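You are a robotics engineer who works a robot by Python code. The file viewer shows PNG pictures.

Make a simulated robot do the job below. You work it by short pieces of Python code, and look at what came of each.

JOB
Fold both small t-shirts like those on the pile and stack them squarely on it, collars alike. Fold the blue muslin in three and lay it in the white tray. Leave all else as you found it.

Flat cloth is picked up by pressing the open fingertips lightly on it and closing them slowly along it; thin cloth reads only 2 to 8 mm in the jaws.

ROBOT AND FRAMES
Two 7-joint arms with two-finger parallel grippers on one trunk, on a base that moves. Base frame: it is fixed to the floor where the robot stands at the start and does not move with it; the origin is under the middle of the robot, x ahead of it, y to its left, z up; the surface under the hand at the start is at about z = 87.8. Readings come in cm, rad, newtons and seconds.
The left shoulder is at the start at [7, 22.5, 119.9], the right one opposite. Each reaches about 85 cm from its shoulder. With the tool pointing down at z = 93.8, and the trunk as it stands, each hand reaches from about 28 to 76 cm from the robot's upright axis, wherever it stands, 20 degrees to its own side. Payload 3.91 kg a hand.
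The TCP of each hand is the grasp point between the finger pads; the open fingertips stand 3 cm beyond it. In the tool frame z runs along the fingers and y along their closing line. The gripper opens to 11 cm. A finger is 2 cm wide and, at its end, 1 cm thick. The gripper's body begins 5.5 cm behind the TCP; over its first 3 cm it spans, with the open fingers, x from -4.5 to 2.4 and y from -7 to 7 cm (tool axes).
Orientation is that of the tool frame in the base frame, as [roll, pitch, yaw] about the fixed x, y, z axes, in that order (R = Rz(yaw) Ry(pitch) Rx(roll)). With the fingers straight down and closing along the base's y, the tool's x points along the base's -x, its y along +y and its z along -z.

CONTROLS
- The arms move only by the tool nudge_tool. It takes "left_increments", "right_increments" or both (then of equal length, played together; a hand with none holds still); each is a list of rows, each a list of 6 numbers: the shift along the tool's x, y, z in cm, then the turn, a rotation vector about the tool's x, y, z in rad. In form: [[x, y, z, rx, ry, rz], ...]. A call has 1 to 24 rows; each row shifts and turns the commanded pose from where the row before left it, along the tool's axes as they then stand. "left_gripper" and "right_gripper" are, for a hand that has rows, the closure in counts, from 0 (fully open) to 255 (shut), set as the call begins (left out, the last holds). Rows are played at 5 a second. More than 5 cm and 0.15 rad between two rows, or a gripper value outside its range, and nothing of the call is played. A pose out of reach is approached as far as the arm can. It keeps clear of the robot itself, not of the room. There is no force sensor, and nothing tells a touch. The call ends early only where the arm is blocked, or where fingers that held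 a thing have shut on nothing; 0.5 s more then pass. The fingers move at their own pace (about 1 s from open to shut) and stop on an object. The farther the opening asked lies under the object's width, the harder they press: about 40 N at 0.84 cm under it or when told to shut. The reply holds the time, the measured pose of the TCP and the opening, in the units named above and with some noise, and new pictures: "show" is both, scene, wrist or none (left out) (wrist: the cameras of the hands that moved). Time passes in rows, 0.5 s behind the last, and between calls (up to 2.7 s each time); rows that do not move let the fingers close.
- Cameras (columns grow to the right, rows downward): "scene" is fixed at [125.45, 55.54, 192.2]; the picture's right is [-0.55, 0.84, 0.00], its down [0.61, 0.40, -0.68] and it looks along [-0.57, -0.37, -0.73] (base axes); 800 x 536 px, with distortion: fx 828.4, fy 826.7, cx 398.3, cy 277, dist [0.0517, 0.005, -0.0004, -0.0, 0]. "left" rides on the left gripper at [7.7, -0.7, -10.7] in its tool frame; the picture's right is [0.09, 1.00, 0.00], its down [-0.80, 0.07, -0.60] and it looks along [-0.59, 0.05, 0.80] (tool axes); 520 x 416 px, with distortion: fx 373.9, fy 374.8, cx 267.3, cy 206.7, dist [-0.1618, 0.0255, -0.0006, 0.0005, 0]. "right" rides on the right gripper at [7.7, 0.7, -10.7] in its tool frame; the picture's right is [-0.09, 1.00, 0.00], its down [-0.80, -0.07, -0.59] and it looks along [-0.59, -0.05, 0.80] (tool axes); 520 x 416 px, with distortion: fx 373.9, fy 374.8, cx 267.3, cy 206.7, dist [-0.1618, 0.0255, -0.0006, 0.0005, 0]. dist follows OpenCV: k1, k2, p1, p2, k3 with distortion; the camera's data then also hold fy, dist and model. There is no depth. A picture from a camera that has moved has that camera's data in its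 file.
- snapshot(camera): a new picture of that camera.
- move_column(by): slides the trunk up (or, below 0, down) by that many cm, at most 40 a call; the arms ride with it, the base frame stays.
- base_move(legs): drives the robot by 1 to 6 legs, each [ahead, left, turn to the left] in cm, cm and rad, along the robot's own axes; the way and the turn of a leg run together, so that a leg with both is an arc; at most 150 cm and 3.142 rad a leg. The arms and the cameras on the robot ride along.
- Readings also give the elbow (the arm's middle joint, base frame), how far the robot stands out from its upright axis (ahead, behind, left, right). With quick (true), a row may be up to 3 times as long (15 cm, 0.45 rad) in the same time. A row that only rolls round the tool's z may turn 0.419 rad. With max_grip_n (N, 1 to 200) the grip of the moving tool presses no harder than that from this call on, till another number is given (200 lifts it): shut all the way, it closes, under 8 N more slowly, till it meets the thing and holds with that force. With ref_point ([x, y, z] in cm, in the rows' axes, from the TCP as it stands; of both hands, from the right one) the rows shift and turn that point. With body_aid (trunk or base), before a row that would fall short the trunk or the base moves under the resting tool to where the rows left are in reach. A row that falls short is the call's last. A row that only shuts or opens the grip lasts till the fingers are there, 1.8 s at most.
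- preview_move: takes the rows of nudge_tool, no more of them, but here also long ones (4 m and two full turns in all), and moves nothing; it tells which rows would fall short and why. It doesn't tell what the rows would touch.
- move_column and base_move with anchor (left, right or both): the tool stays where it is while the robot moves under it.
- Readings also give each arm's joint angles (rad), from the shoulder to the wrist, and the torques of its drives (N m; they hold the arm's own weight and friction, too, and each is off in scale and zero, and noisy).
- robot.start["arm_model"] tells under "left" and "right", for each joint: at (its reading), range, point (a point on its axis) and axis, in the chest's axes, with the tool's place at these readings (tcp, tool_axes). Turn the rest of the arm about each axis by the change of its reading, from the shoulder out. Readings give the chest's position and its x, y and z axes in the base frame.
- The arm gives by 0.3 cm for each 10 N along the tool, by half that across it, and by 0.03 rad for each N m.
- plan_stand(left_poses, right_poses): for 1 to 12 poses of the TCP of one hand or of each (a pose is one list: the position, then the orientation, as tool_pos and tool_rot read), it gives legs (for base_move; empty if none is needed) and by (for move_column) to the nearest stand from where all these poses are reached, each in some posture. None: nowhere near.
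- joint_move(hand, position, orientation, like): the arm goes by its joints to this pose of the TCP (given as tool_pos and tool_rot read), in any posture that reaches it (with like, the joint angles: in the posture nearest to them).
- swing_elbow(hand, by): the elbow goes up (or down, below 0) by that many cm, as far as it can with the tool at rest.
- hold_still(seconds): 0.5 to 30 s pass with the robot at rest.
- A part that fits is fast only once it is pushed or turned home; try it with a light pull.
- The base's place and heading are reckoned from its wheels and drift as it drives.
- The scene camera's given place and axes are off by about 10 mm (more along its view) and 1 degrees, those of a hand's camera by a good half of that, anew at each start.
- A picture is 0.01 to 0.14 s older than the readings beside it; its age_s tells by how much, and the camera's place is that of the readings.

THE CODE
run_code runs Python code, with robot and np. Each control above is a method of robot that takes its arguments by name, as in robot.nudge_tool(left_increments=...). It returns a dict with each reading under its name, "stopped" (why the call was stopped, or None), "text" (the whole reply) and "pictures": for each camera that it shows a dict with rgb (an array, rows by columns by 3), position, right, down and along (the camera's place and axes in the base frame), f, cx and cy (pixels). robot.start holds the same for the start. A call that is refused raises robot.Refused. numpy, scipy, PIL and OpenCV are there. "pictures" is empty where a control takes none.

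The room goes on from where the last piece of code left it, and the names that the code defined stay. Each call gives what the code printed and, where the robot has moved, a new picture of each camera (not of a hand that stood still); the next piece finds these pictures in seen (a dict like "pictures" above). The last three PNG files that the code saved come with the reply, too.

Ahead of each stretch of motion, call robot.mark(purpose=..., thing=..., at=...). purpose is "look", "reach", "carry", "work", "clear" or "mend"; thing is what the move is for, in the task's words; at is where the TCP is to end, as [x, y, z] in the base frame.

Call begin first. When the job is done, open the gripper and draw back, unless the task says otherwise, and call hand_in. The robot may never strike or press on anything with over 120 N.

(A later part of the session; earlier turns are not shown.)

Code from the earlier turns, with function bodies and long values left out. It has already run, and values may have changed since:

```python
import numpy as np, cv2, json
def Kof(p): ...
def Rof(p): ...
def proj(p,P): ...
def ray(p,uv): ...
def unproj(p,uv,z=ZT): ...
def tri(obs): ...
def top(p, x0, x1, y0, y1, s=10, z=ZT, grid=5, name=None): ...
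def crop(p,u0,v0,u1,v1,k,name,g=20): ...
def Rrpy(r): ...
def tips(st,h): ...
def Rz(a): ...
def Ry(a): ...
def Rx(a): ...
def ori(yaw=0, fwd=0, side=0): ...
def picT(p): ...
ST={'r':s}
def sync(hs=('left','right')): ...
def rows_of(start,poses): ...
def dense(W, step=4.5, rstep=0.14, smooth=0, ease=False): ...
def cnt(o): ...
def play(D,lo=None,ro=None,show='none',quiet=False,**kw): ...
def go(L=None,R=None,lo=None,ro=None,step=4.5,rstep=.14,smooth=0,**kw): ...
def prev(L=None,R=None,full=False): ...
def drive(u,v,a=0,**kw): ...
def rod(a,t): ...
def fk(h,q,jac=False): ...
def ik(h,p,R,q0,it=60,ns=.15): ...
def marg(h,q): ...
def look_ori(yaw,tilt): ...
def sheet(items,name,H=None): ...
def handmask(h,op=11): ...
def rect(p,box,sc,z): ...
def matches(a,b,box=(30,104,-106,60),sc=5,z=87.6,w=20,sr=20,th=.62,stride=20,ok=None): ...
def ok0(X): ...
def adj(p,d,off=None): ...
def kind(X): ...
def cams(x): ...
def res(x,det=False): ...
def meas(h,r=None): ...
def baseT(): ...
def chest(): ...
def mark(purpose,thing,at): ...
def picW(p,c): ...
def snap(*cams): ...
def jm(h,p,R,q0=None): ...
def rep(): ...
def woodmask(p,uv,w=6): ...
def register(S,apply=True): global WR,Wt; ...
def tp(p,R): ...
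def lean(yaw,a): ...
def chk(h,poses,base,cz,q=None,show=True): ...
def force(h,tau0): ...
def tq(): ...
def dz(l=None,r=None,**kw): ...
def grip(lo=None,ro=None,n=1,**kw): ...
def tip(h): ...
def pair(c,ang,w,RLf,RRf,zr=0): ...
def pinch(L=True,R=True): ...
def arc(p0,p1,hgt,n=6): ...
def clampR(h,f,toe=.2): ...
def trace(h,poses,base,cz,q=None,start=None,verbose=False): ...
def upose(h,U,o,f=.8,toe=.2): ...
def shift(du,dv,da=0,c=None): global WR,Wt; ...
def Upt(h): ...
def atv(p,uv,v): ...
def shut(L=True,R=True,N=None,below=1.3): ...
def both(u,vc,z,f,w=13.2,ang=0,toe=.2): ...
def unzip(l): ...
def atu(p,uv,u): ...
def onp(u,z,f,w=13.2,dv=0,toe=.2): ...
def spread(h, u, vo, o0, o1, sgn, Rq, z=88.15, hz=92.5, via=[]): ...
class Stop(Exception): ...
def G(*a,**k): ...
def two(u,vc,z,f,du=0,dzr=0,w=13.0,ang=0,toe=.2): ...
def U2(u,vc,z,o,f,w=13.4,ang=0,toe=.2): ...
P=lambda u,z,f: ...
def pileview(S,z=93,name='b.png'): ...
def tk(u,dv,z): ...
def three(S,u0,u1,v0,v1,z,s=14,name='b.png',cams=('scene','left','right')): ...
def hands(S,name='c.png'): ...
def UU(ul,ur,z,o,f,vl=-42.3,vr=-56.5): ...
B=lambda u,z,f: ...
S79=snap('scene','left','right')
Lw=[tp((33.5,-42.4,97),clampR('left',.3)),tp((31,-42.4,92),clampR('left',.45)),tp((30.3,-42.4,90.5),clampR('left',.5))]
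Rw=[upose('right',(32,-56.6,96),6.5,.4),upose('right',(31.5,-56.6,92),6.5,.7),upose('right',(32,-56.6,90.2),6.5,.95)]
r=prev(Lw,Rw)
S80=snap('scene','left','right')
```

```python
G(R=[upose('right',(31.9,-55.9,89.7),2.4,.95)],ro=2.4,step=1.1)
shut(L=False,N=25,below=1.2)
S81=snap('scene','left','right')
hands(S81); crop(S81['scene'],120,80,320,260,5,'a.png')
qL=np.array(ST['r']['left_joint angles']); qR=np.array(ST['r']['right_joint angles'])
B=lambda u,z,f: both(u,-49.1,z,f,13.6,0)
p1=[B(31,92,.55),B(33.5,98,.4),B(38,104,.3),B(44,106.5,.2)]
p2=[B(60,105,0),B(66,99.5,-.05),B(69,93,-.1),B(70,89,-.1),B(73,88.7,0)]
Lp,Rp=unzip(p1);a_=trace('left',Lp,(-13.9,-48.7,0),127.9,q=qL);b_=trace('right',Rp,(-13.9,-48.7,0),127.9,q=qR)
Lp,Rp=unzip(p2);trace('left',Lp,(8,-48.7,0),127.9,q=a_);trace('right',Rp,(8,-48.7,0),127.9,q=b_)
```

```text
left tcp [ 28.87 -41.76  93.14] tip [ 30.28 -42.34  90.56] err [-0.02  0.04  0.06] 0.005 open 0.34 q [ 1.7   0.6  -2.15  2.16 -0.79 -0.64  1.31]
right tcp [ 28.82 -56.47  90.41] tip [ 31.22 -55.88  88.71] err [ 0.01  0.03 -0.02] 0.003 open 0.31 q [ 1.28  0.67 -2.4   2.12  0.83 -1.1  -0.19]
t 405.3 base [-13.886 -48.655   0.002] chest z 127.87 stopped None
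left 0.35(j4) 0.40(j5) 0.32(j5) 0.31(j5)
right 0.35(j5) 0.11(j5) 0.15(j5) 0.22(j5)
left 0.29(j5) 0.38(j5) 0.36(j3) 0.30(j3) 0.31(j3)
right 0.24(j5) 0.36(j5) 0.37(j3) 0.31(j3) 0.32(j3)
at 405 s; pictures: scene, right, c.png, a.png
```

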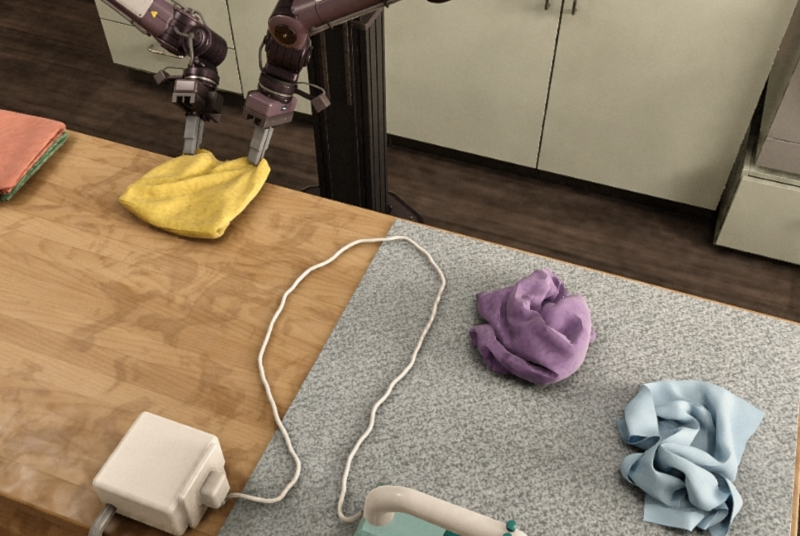

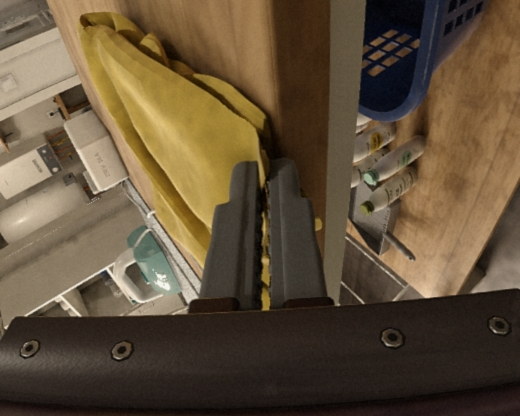

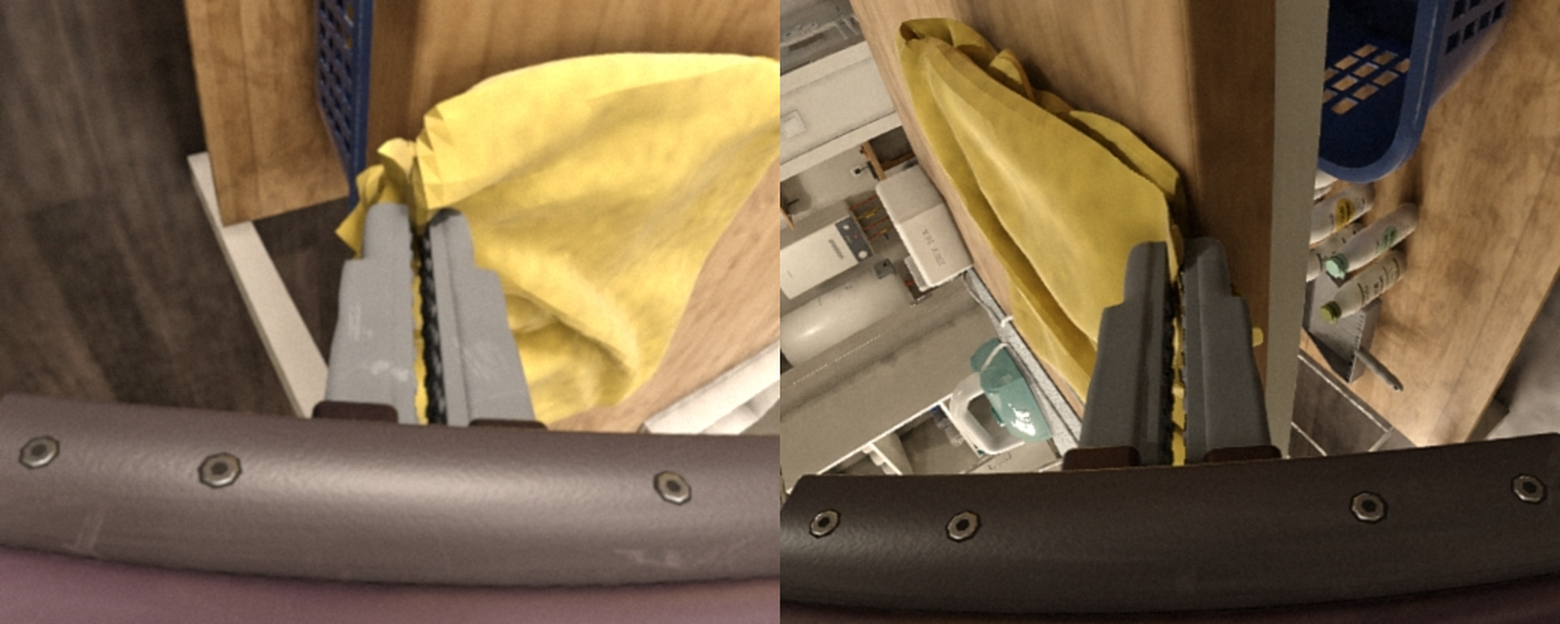

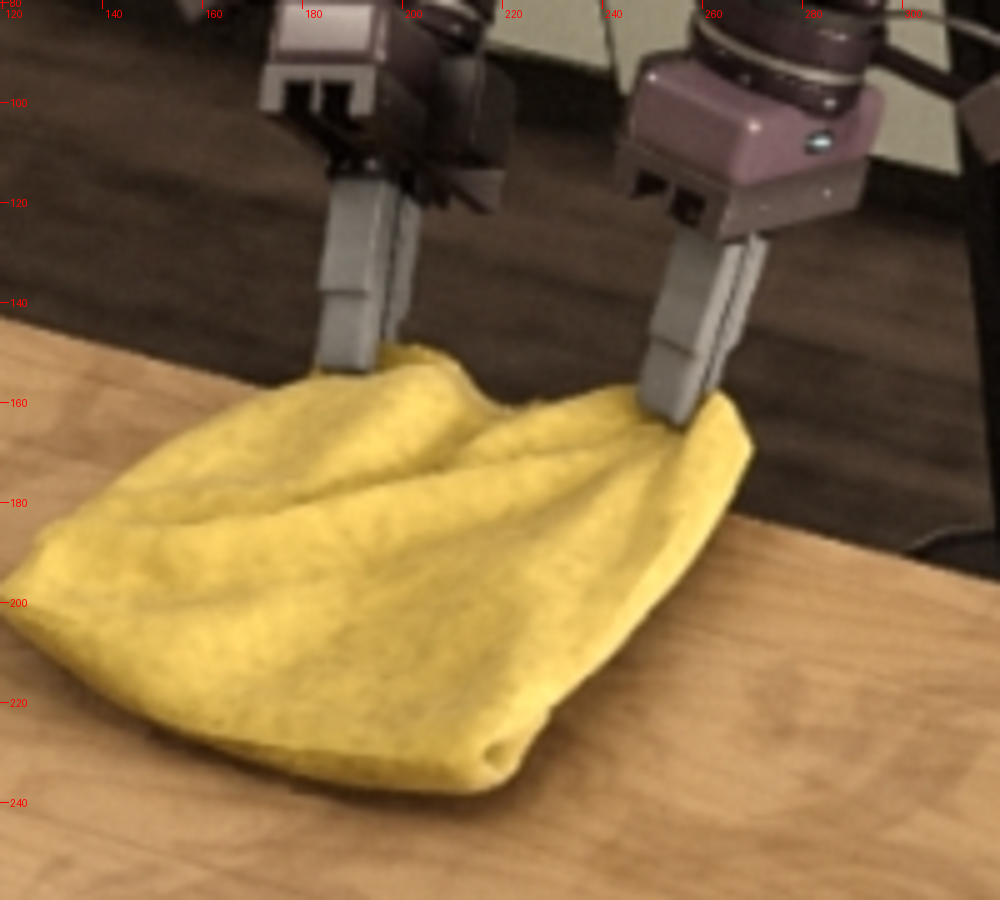

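```python
mark('mend','yellow t-shirt: open the half fold',(70,-42.5,92))
B=lambda u,z,f,w=15.3: both(u,-49.9,z,f,w,0)
p1=[B(31,91.5,.5,14.5),B(33.5,98,.35),B(39,104.5,.1)]
r=prev(*unzip(p1))
if 'every row' in r['text']:
    G(*unzip(p1),step=[2,3,3],smooth=1,max_grip_n=30)
    drive(8,-48.7,0)
    p2=[B(65.5,100,0),B(68.5,94,-.08),B(70,90,-.1)]
    r=prev(*unzip(p2))
    if 'every row' in r['text']: G(*unzip(p2),step=2.5,smooth=1)
S82=snap('scene','left','right')
hands(S82); crop(S82['scene'],20,100,300,360,4,'a.png'); rep()
```

```text
every row is in reach
left tcp [ 60.19 -41.69 107.43] tip [ 60.49 -42.3  104.51] err [0. 0. 0.] 0.0 open 0.34 q [ 1.96  0.51 -1.92  1.68 -1.14  0.3   1.2 ]
right tcp [ 60.14 -58.26 107.31] tip [ 60.44 -57.65 104.39] err [0. 0. 0.] 0.0 open 0.31 q [ 1.74  0.61 -1.63  1.66 -1.36  0.15  1.07]
t 411.2 base [  7.221 -48.899   0.006] chest z 127.98 stopped None
every row is in reach
left tcp [ 70.25 -41.7   93.  ] tip [ 69.96 -42.3   90.07] err [-0.04 -0.04  0.07] 0.003 open 0.31 q [ 1.6   0.02 -2.21  0.68 -1.06  0.71  0.82]
right tcp [ 70.24 -58.18  93.  ] tip [ 69.95 -57.59  90.07] err [-0.05 -0.03  0.07] 0.002 open 0.31 q [ 1.55  0.07 -2.05  0.62 -1.21  0.59  0.65]
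t 414.1 base [  7.218 -48.909   0.006] chest z 127.94 stopped None
at 414 s; pictures: scene, right, left, c.png, a.png
```

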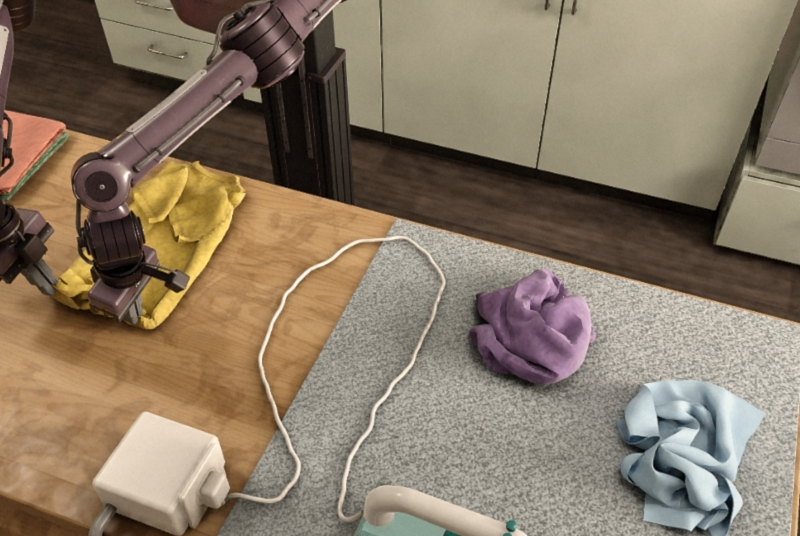

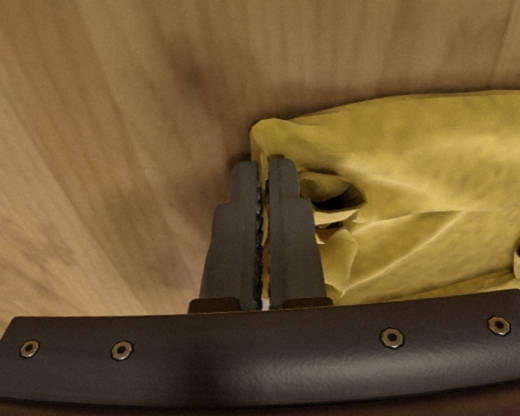

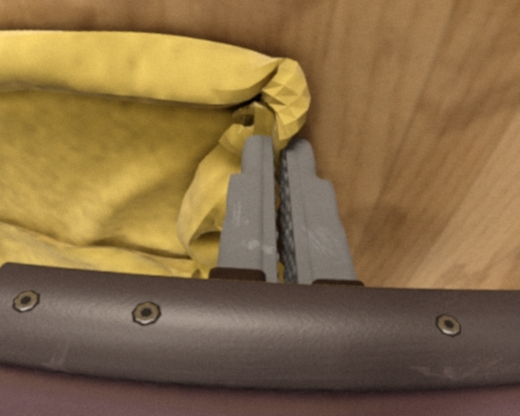

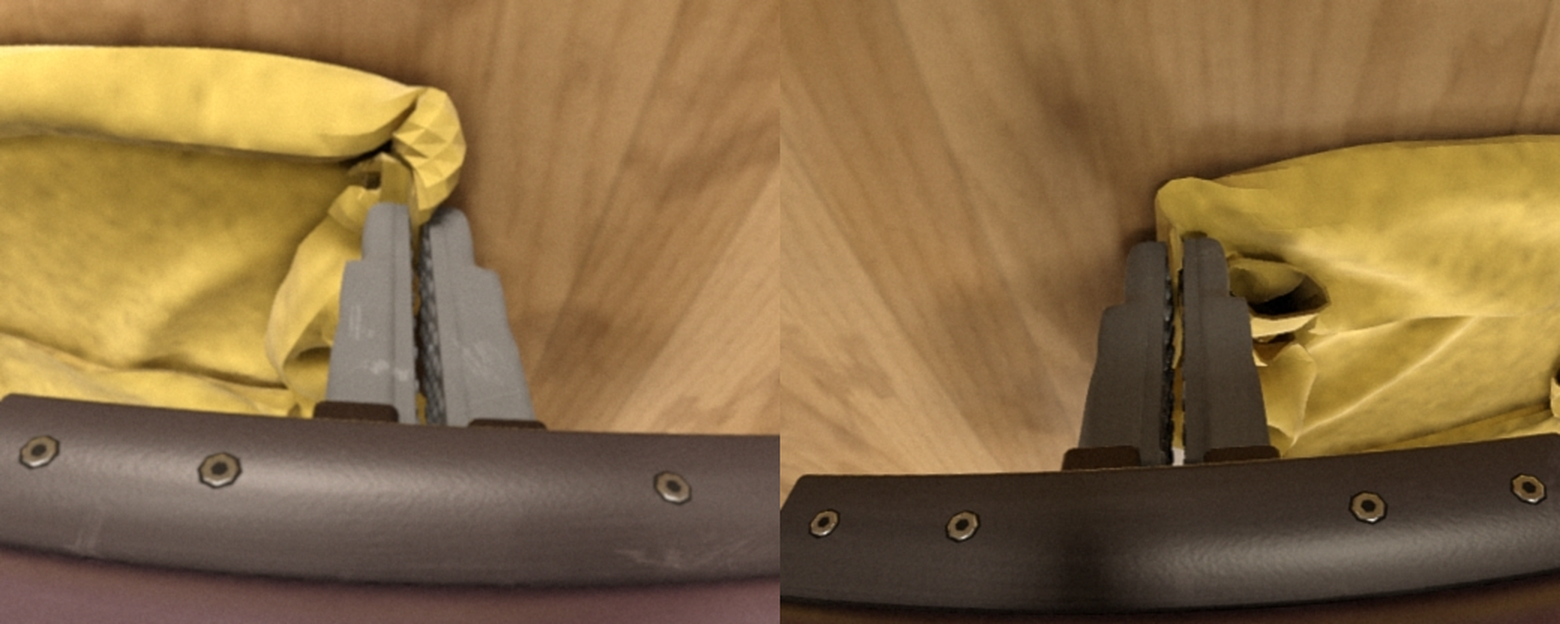

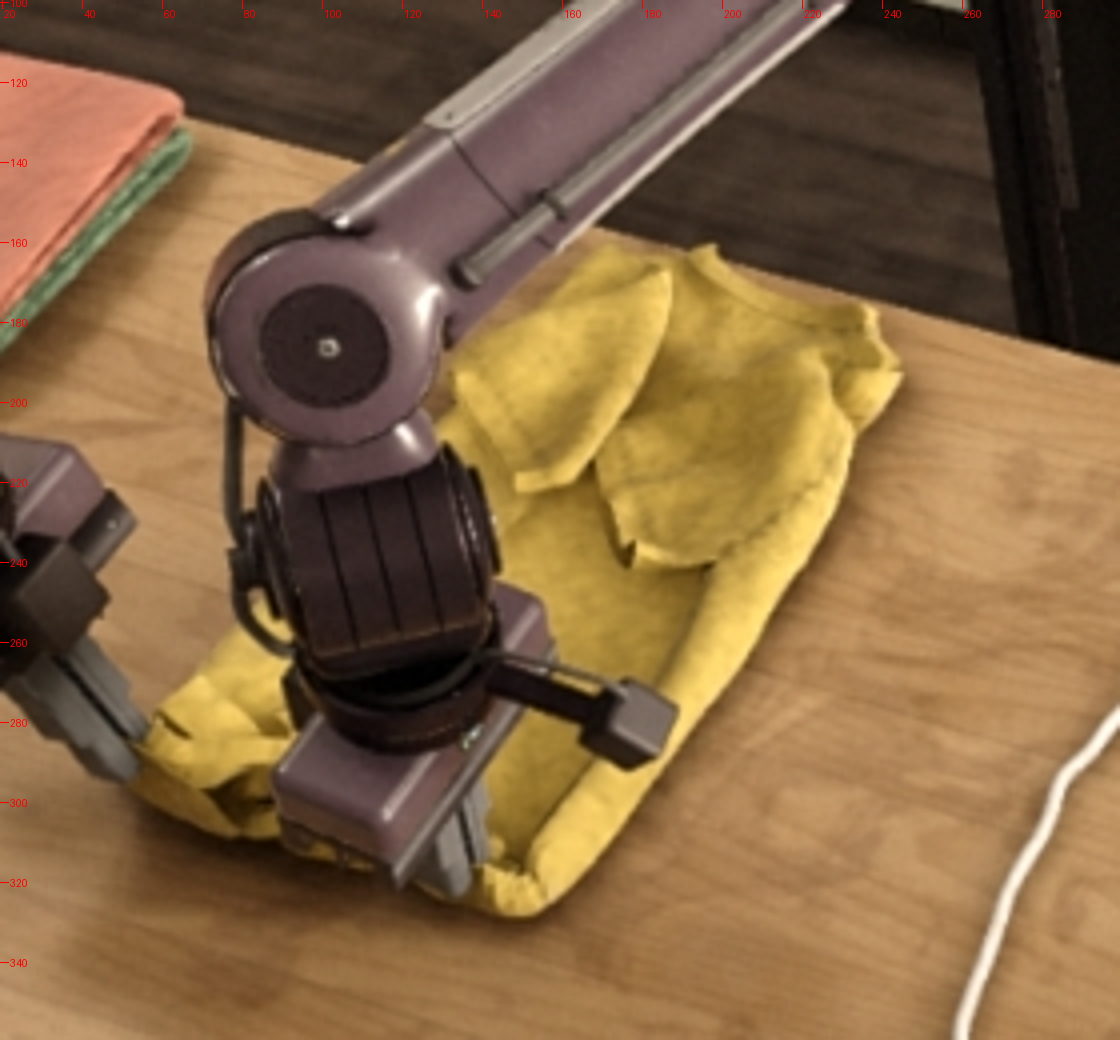

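```python
G(*unzip([B(70,88.7,-.08)]),step=2)
grip(3.2,3.2,n=2,quiet=True,max_grip_n=200)
p=[B(72.5,88.5,0),B(74.3,88.6,.1)]
p2=[B(74.3,93,.15),B(66,104,.25)]
r=prev(*unzip(p+p2))
if 'every row' in r['text']:
    G(*unzip(p),step=1.3); G(*unzip(p2),step=3.5,smooth=1)
S83=snap('scene','left','right')
three(S83,28,82,-66,-30,88.6,s=14); hands(S83); crop(S83['scene'],20,100,300,360,4,'a.png'); rep()
```

```text
every row is in reach
left tcp [ 65.11 -41.6  106.88] tip [ 65.84 -42.21 104.03] err [-0.16  0.05  0.03] 0.004 open 3.23 q [ 1.93  0.48 -1.94  1.59 -1.06  0.18  1.13]
right tcp [ 65.16 -58.14 106.97] tip [ 65.89 -57.55 104.12] err [-0.12  0.01  0.12] 0.004 open 3.2 q [ 1.81  0.57 -1.77  1.58 -1.2   0.08  1.03]
t 420.7 base [  7.221 -48.899   0.006] chest z 127.98 stopped None
at 421 s; pictures: scene, right, left, b.png, c.png, a.png
```

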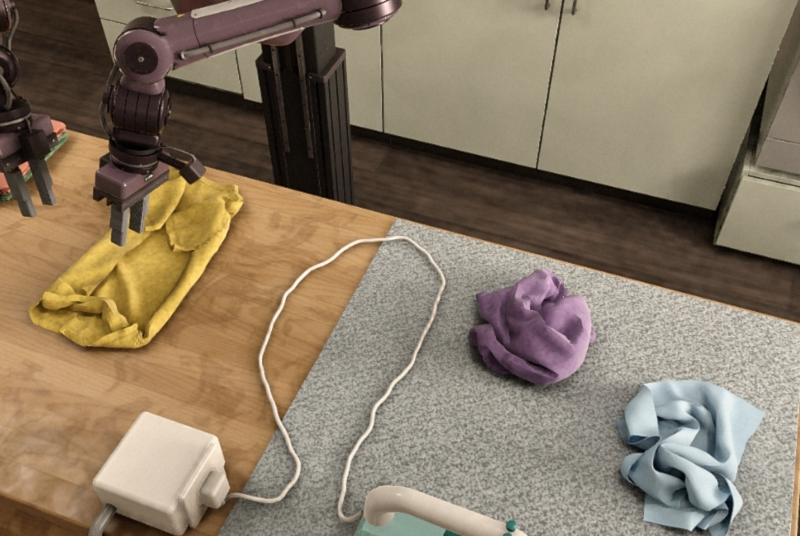

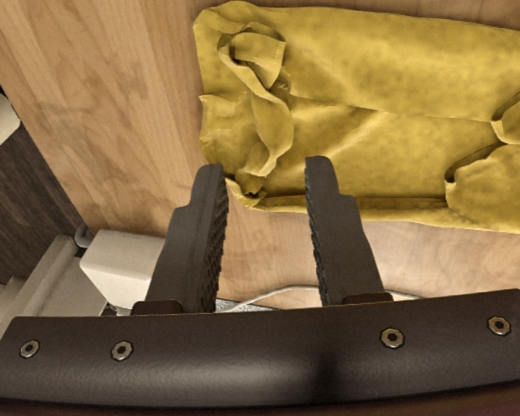

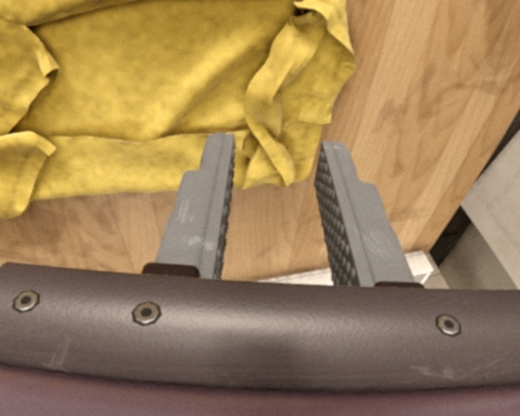

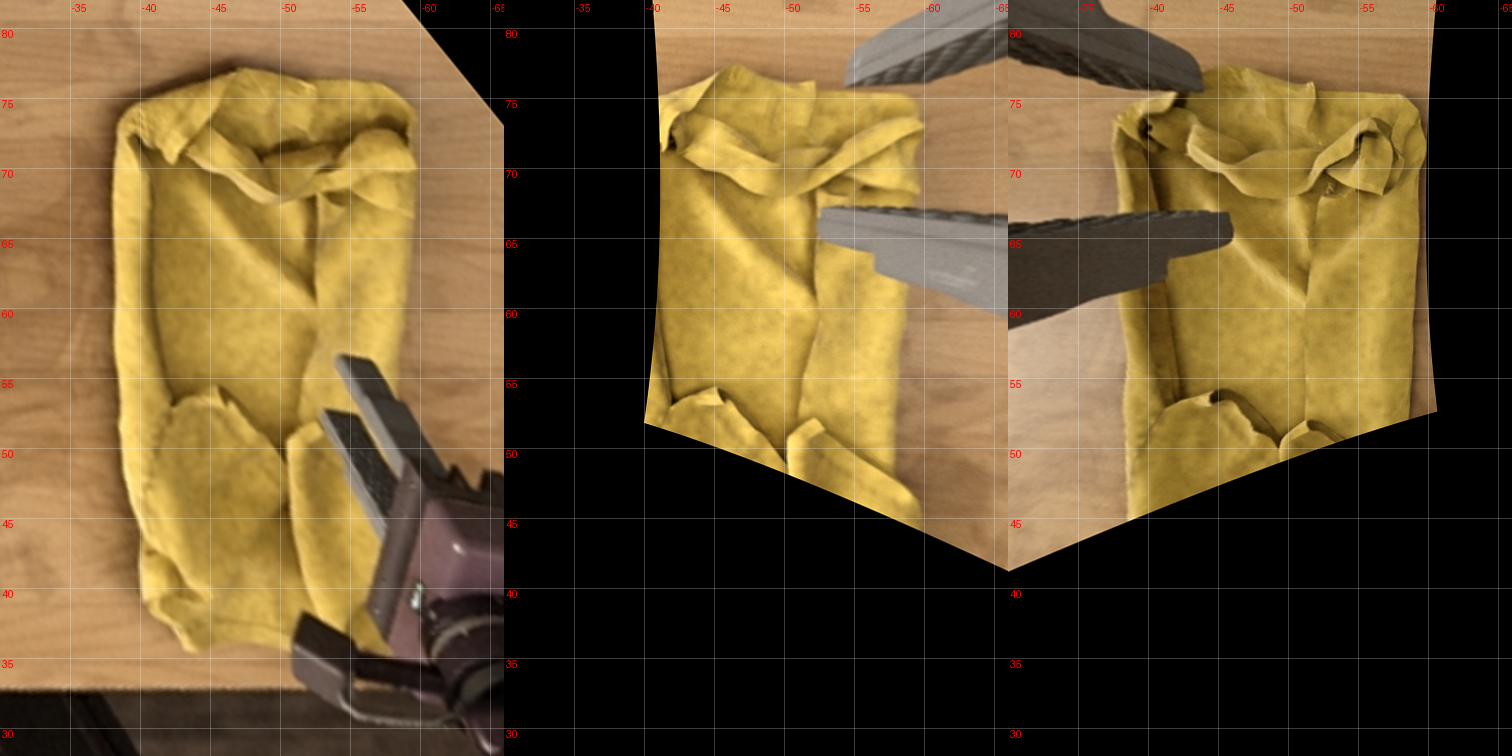

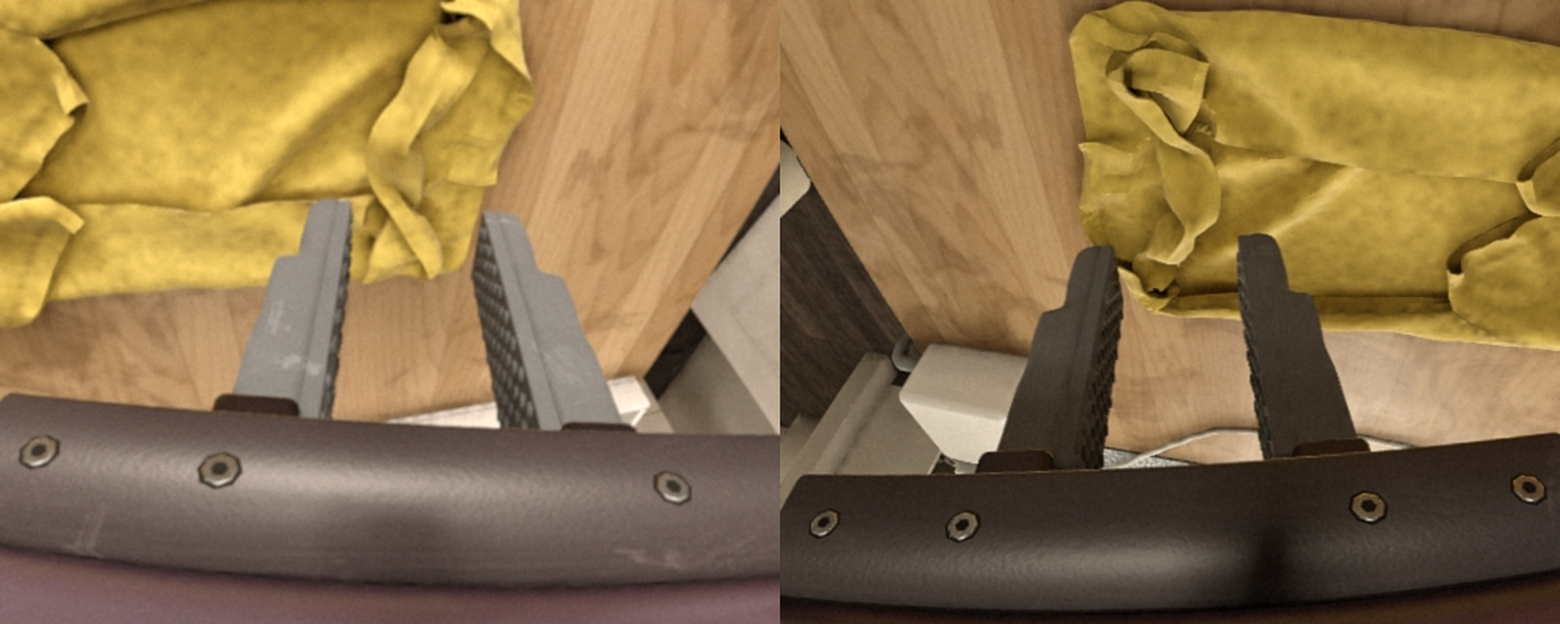

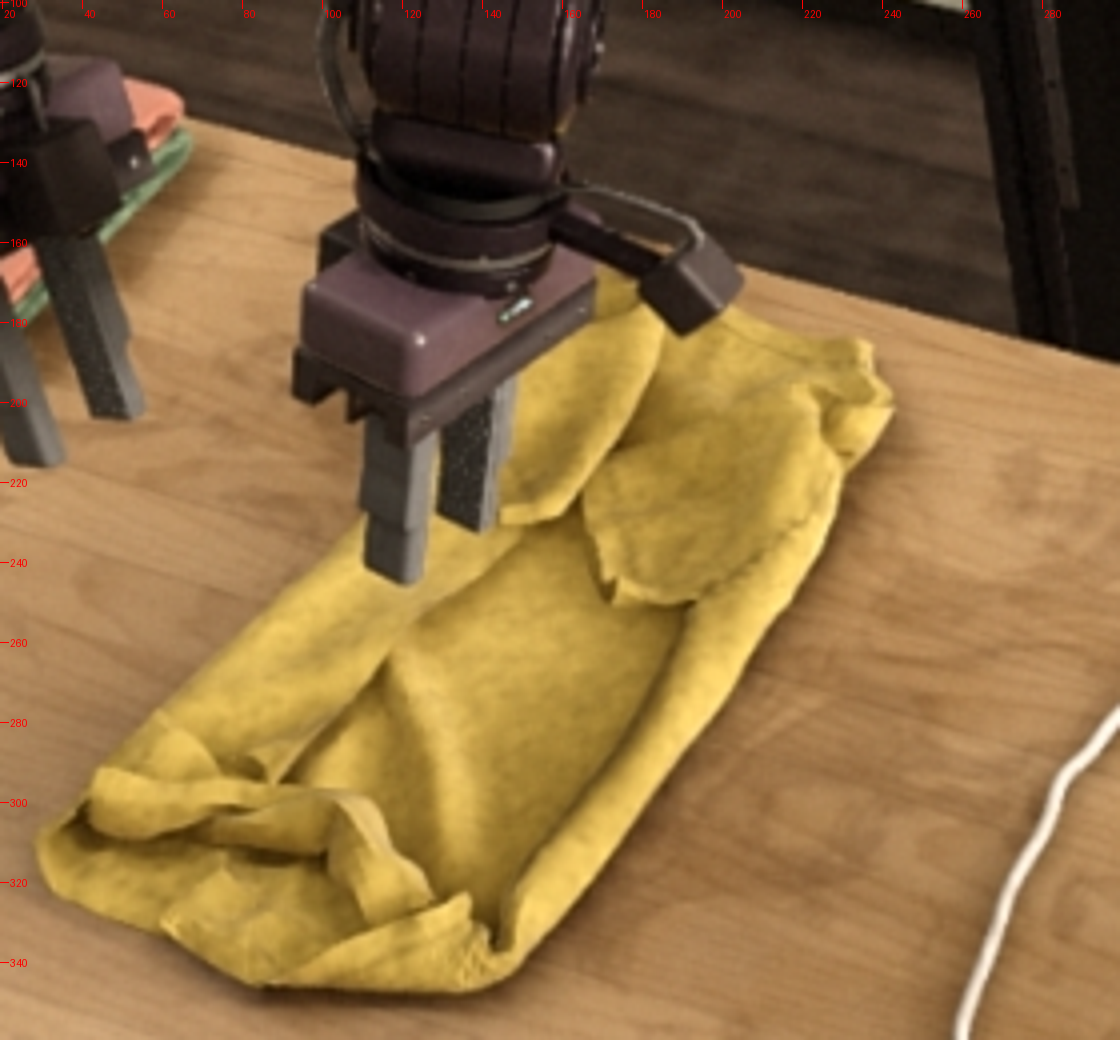

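```python
crop(S83['right'],180,0,340,230,5,'a.png',10); crop(S83['left'],220,0,380,200,5,'b.png',10); crop(S83['scene'],20,270,180,360,8,'c.png',10)
```

```text
at 421 s; pictures: a.png, b.png, c.png
```

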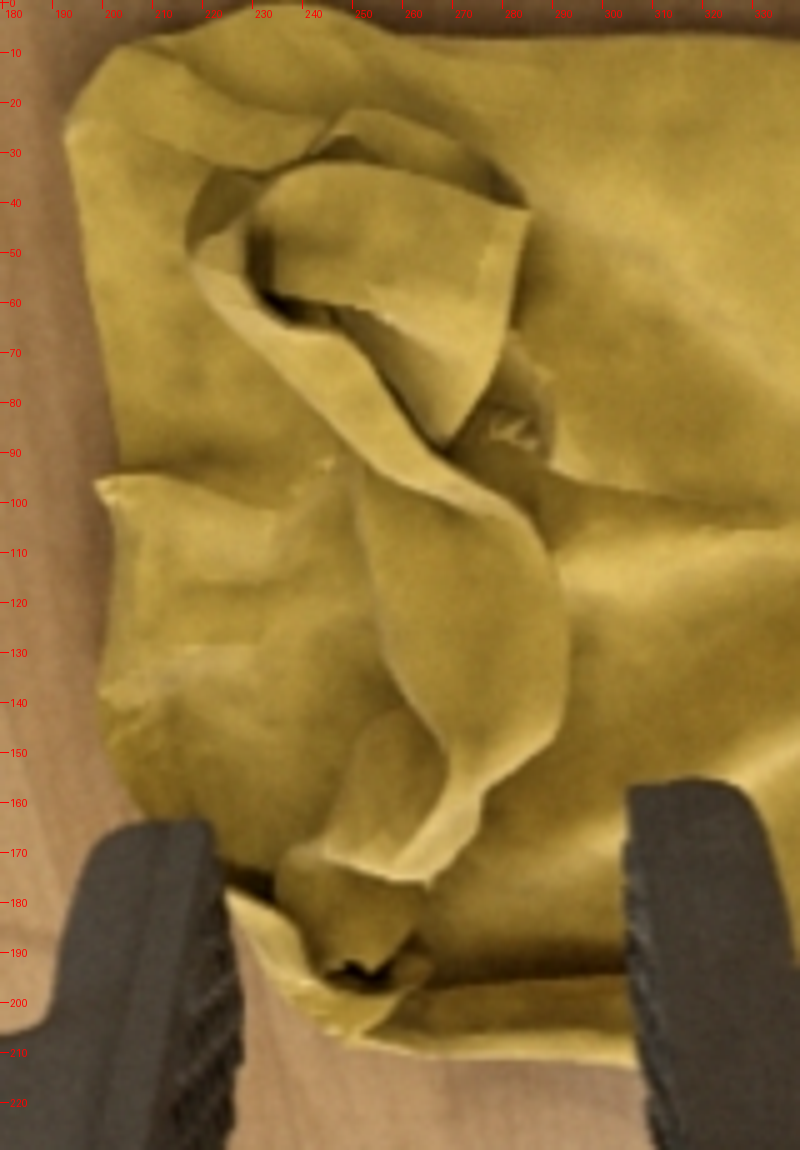

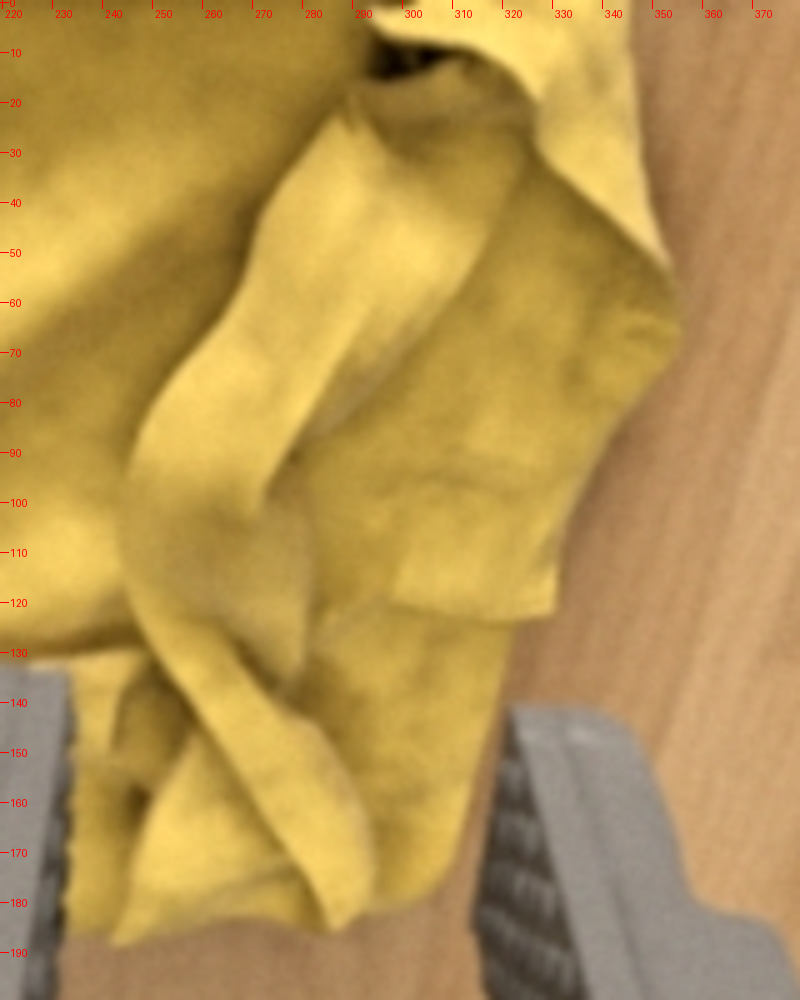

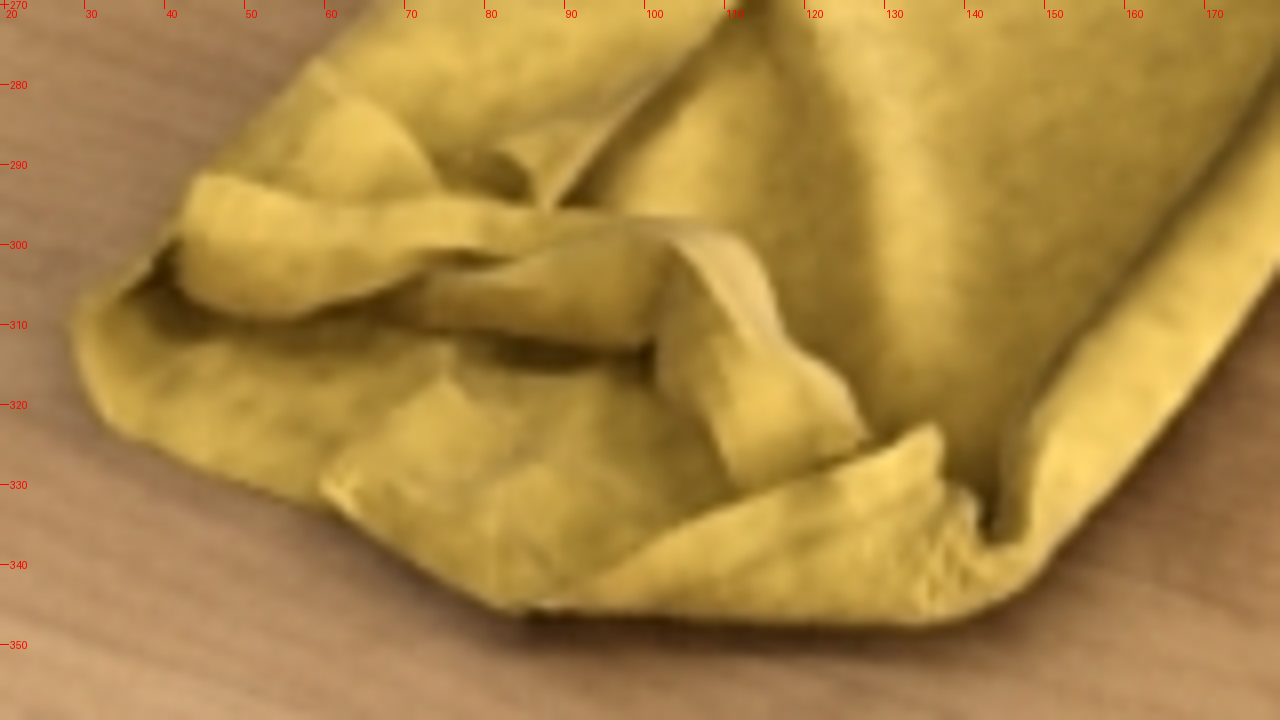

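```python
mark('mend','yellow t-shirt: smooth the hem',(78,-55.5,92))
RP=clampR('left',0,.45)
def SW(h,u,v,z,f=None,toe=.12):
    f=np.clip((u-66)*.02,0,.3) if f is None else f
    return tp((u,v,z+.5*np.sin(f)),clampR(h,f,toe))
Lw=[tp((61,-45.5,94),RP),tp((60.5,-45.8,88.25),RP)]
Rw=[SW('right',64,-56.3,94),SW('right',63.5,-56.3,88.6)]
s1=[SW('right',70,-56.5,88.55),SW('right',79,-56.8,88.4)]
s2=[SW('right',79,-56.8,92.5),SW('right',64,-51.8,94),SW('right',63.5,-51.8,88.6)]
s3=[SW('right',70,-51.8,88.55),SW('right',79.5,-51.8,88.4)]
s4=[SW('right',79.5,-52,92.5),SW('right',72,-56,101,.25)]
r=prev(Lw+[Lw[-1]]*9,Rw+s1+s2+s3+s4)
if 'every row' in r['text']:
    G(Lw,Rw,6,0.3,step=[4,2.5]); rep()
    G(R=s1,step=1.8)
    G(R=s2,step=[3,4.5,2.5]); G(R=s3,step=1.8); G(R=s4,step=3.5)
S84=snap('scene','left','right')
three(S84,48,84,-66,-30,88.6,s=18,cams=('scene','right')); hands(S84); crop(S84['scene'],20,200,220,370,5,'a.png'); rep()
```

```text
every row is in reach
left tcp [ 60.34 -44.45  91.13] tip [ 60.34 -45.77  88.43] err [-0.16  0.05  0.18] 0.004 open 6.02 q [ 1.56  0.5  -1.98  1.48 -0.77  0.26  1.03]
right tcp [ 63.47 -56.73  91.68] tip [ 63.47 -56.36  88.7 ] err [-0.03 -0.07  0.1 ] 0.001 open 0.2 q [ 1.57  0.33 -1.92  1.25 -1.14  0.17  0.95]
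t 423.0 base [  7.218 -48.909   0.006] chest z 128.01 stopped None
left tcp [ 60.27 -44.41  91.12] tip [ 60.26 -45.72  88.42] err [-0.23  0.08  0.17] 0.003 open 6.02 q [ 1.56  0.5  -1.98  1.48 -0.77  0.26  1.04]
right tcp [ 71.27 -56.41 104.1 ] tip [ 72.02 -56.07 101.21] err [ 0.01 -0.05  0.09] 0.006 open 0.2 q [ 1.81  0.31 -1.92  1.23 -1.13  0.17  0.96]
t 432.9 base [  7.221 -48.899   0.006] chest z 127.94 stopped None
at 433 s; pictures: scene, right, left, b.png, c.png, a.png
```

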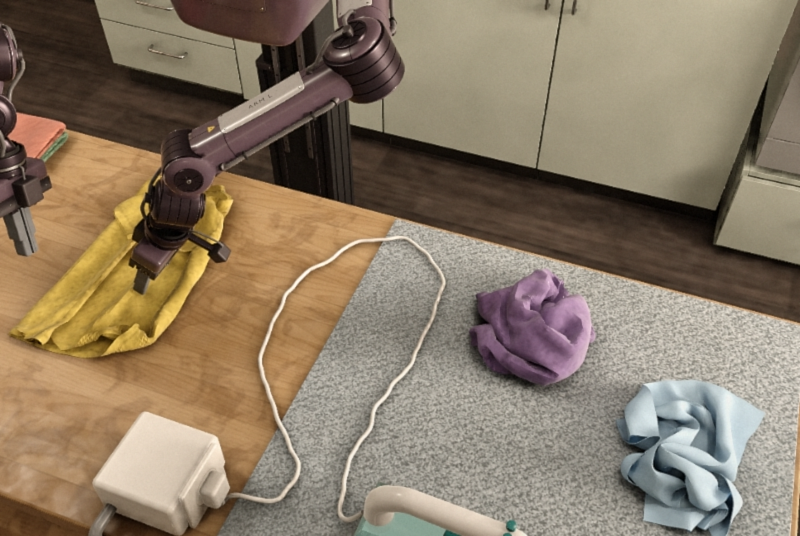

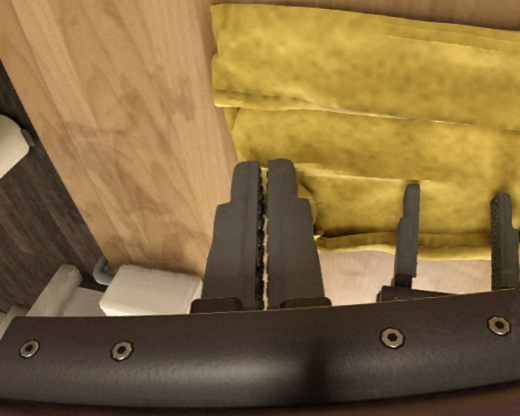

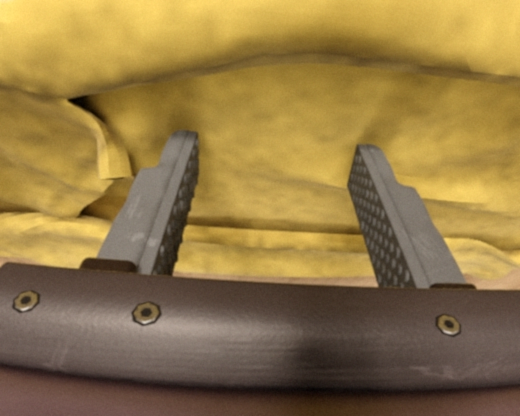

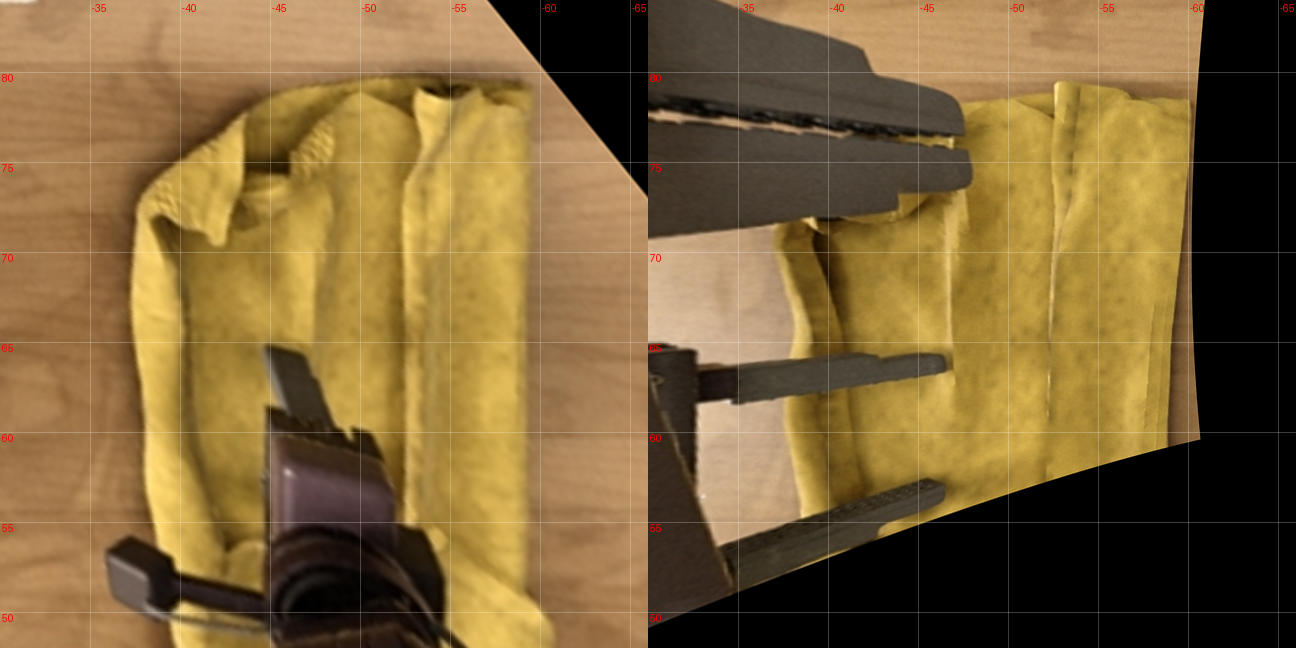

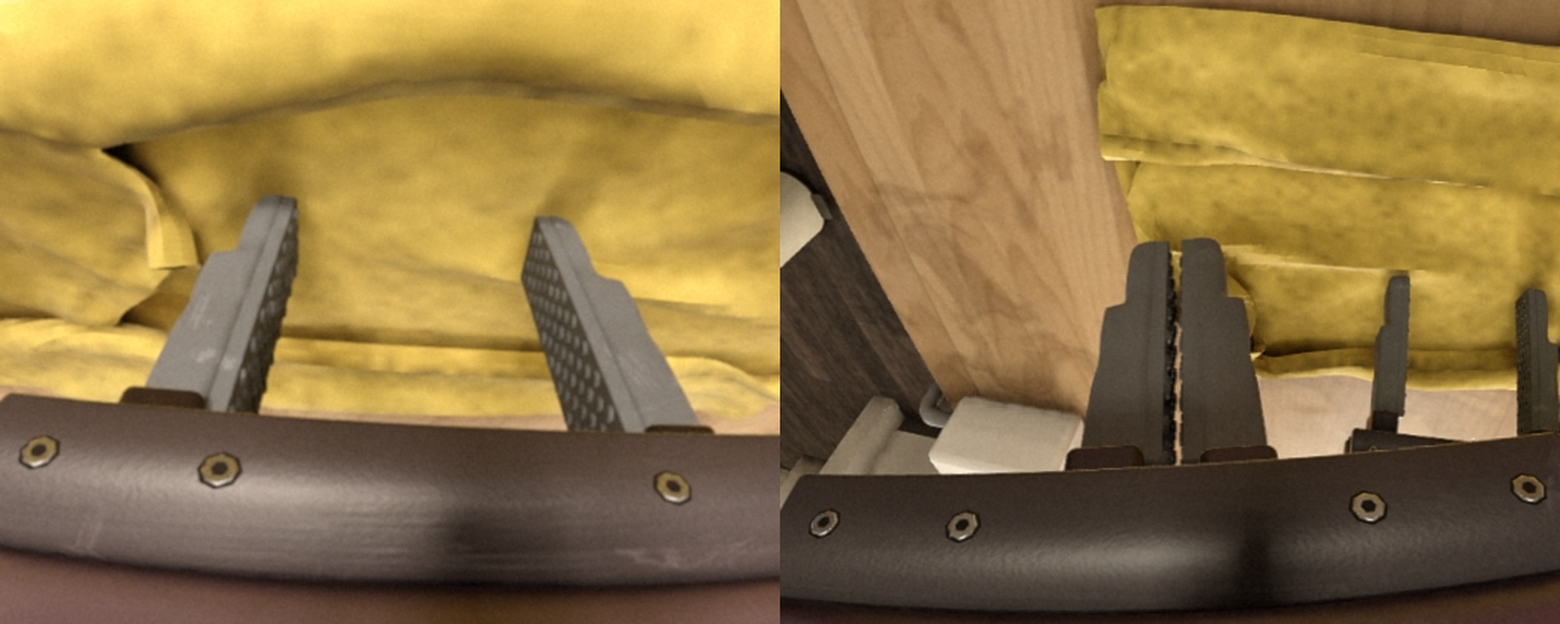

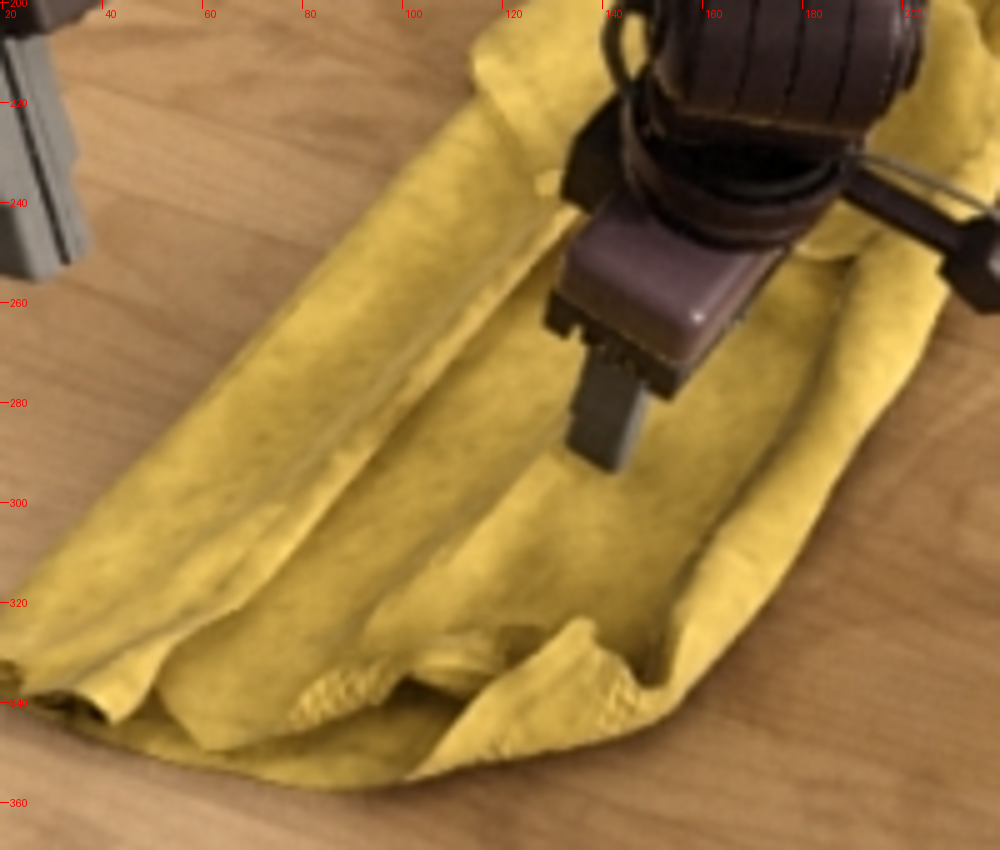

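```python
mark('mend','yellow t-shirt: unroll the left flap',(73,-29,91.5))
RPr=clampR('right',0,.45)
Lw=[tp((60.5,-45,92),RP),SW('left',62,-43.3,93),SW('left',62,-43.3,88.35)]
Rw=[tp((67,-53,96),RPr),tp((63.5,-49.3,92),RPr),tp((63.5,-49.3,88.25),RPr)]
s1=[SW('left',62,-30,88.3)]
s2=[SW('left',62,-30,92.5),SW('left',68,-44.5,93.5),SW('left',68,-44.8,88.4)]
s3=[SW('left',82,-43.5,88.3)]
s4=[SW('left',82,-43.5,92.5),SW('left',69,-42.5,93.5),SW('left',69,-42.5,88.4)]
s5=[SW('left',81,-32,88.3)]
s6=[SW('left',81,-32,92.5),SW('left',70,-33,101,.2)]
al=Lw+s1+s2+s3+s4+s5+s6
r=prev(al,Rw+[Rw[-1]]*(len(al)-3))
if 'every row' in r['text']:
    G(Lw,Rw,7,7,step=[3,3,2.5]); rep()
    G(L=s1,step=1.8)
    G(L=s2,lo=.3,step=[3,4.5,2.5]); G(L=s3,step=1.8); G(L=s4,step=[3,4.5,2.5]); G(L=s5,step=1.8); G(L=s6,step=3.5)
S85=snap('scene','left','right')
three(S85,34,86,-64,-26,88.4,s=16,cams=('scene','left')); hands(S85); crop(S85['scene'],20,160,280,400,4,'a.png'); rep()
```

```text
left hand would fall short: row 8 (row 8: joint 3 at its end (1 is at the shoulder); short by 0.8 cm and 0.017 rad; another posture of the arm reaches the last pose; with body_aid the robot looks for a place from which the rows are in reach)
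left tcp [ 60.27 -44.41  91.12] tip [ 60.26 -45.72  88.42] err [-0.23  0.08  0.17] 0.003 open 6.02 q [ 1.56  0.5  -1.98  1.48 -0.77  0.26  1.04]
right tcp [ 71.27 -56.41 104.1 ] tip [ 72.02 -56.07 101.21] err [ 0.01 -0.05  0.09] 0.006 open 0.2 q [ 1.81  0.31 -1.92  1.23 -1.13  0.17  0.96]
t 432.9 base [  7.221 -48.899   0.006] chest z 127.94 stopped None
at 433 s; pictures: scene, b.png, c.png, a.png
```

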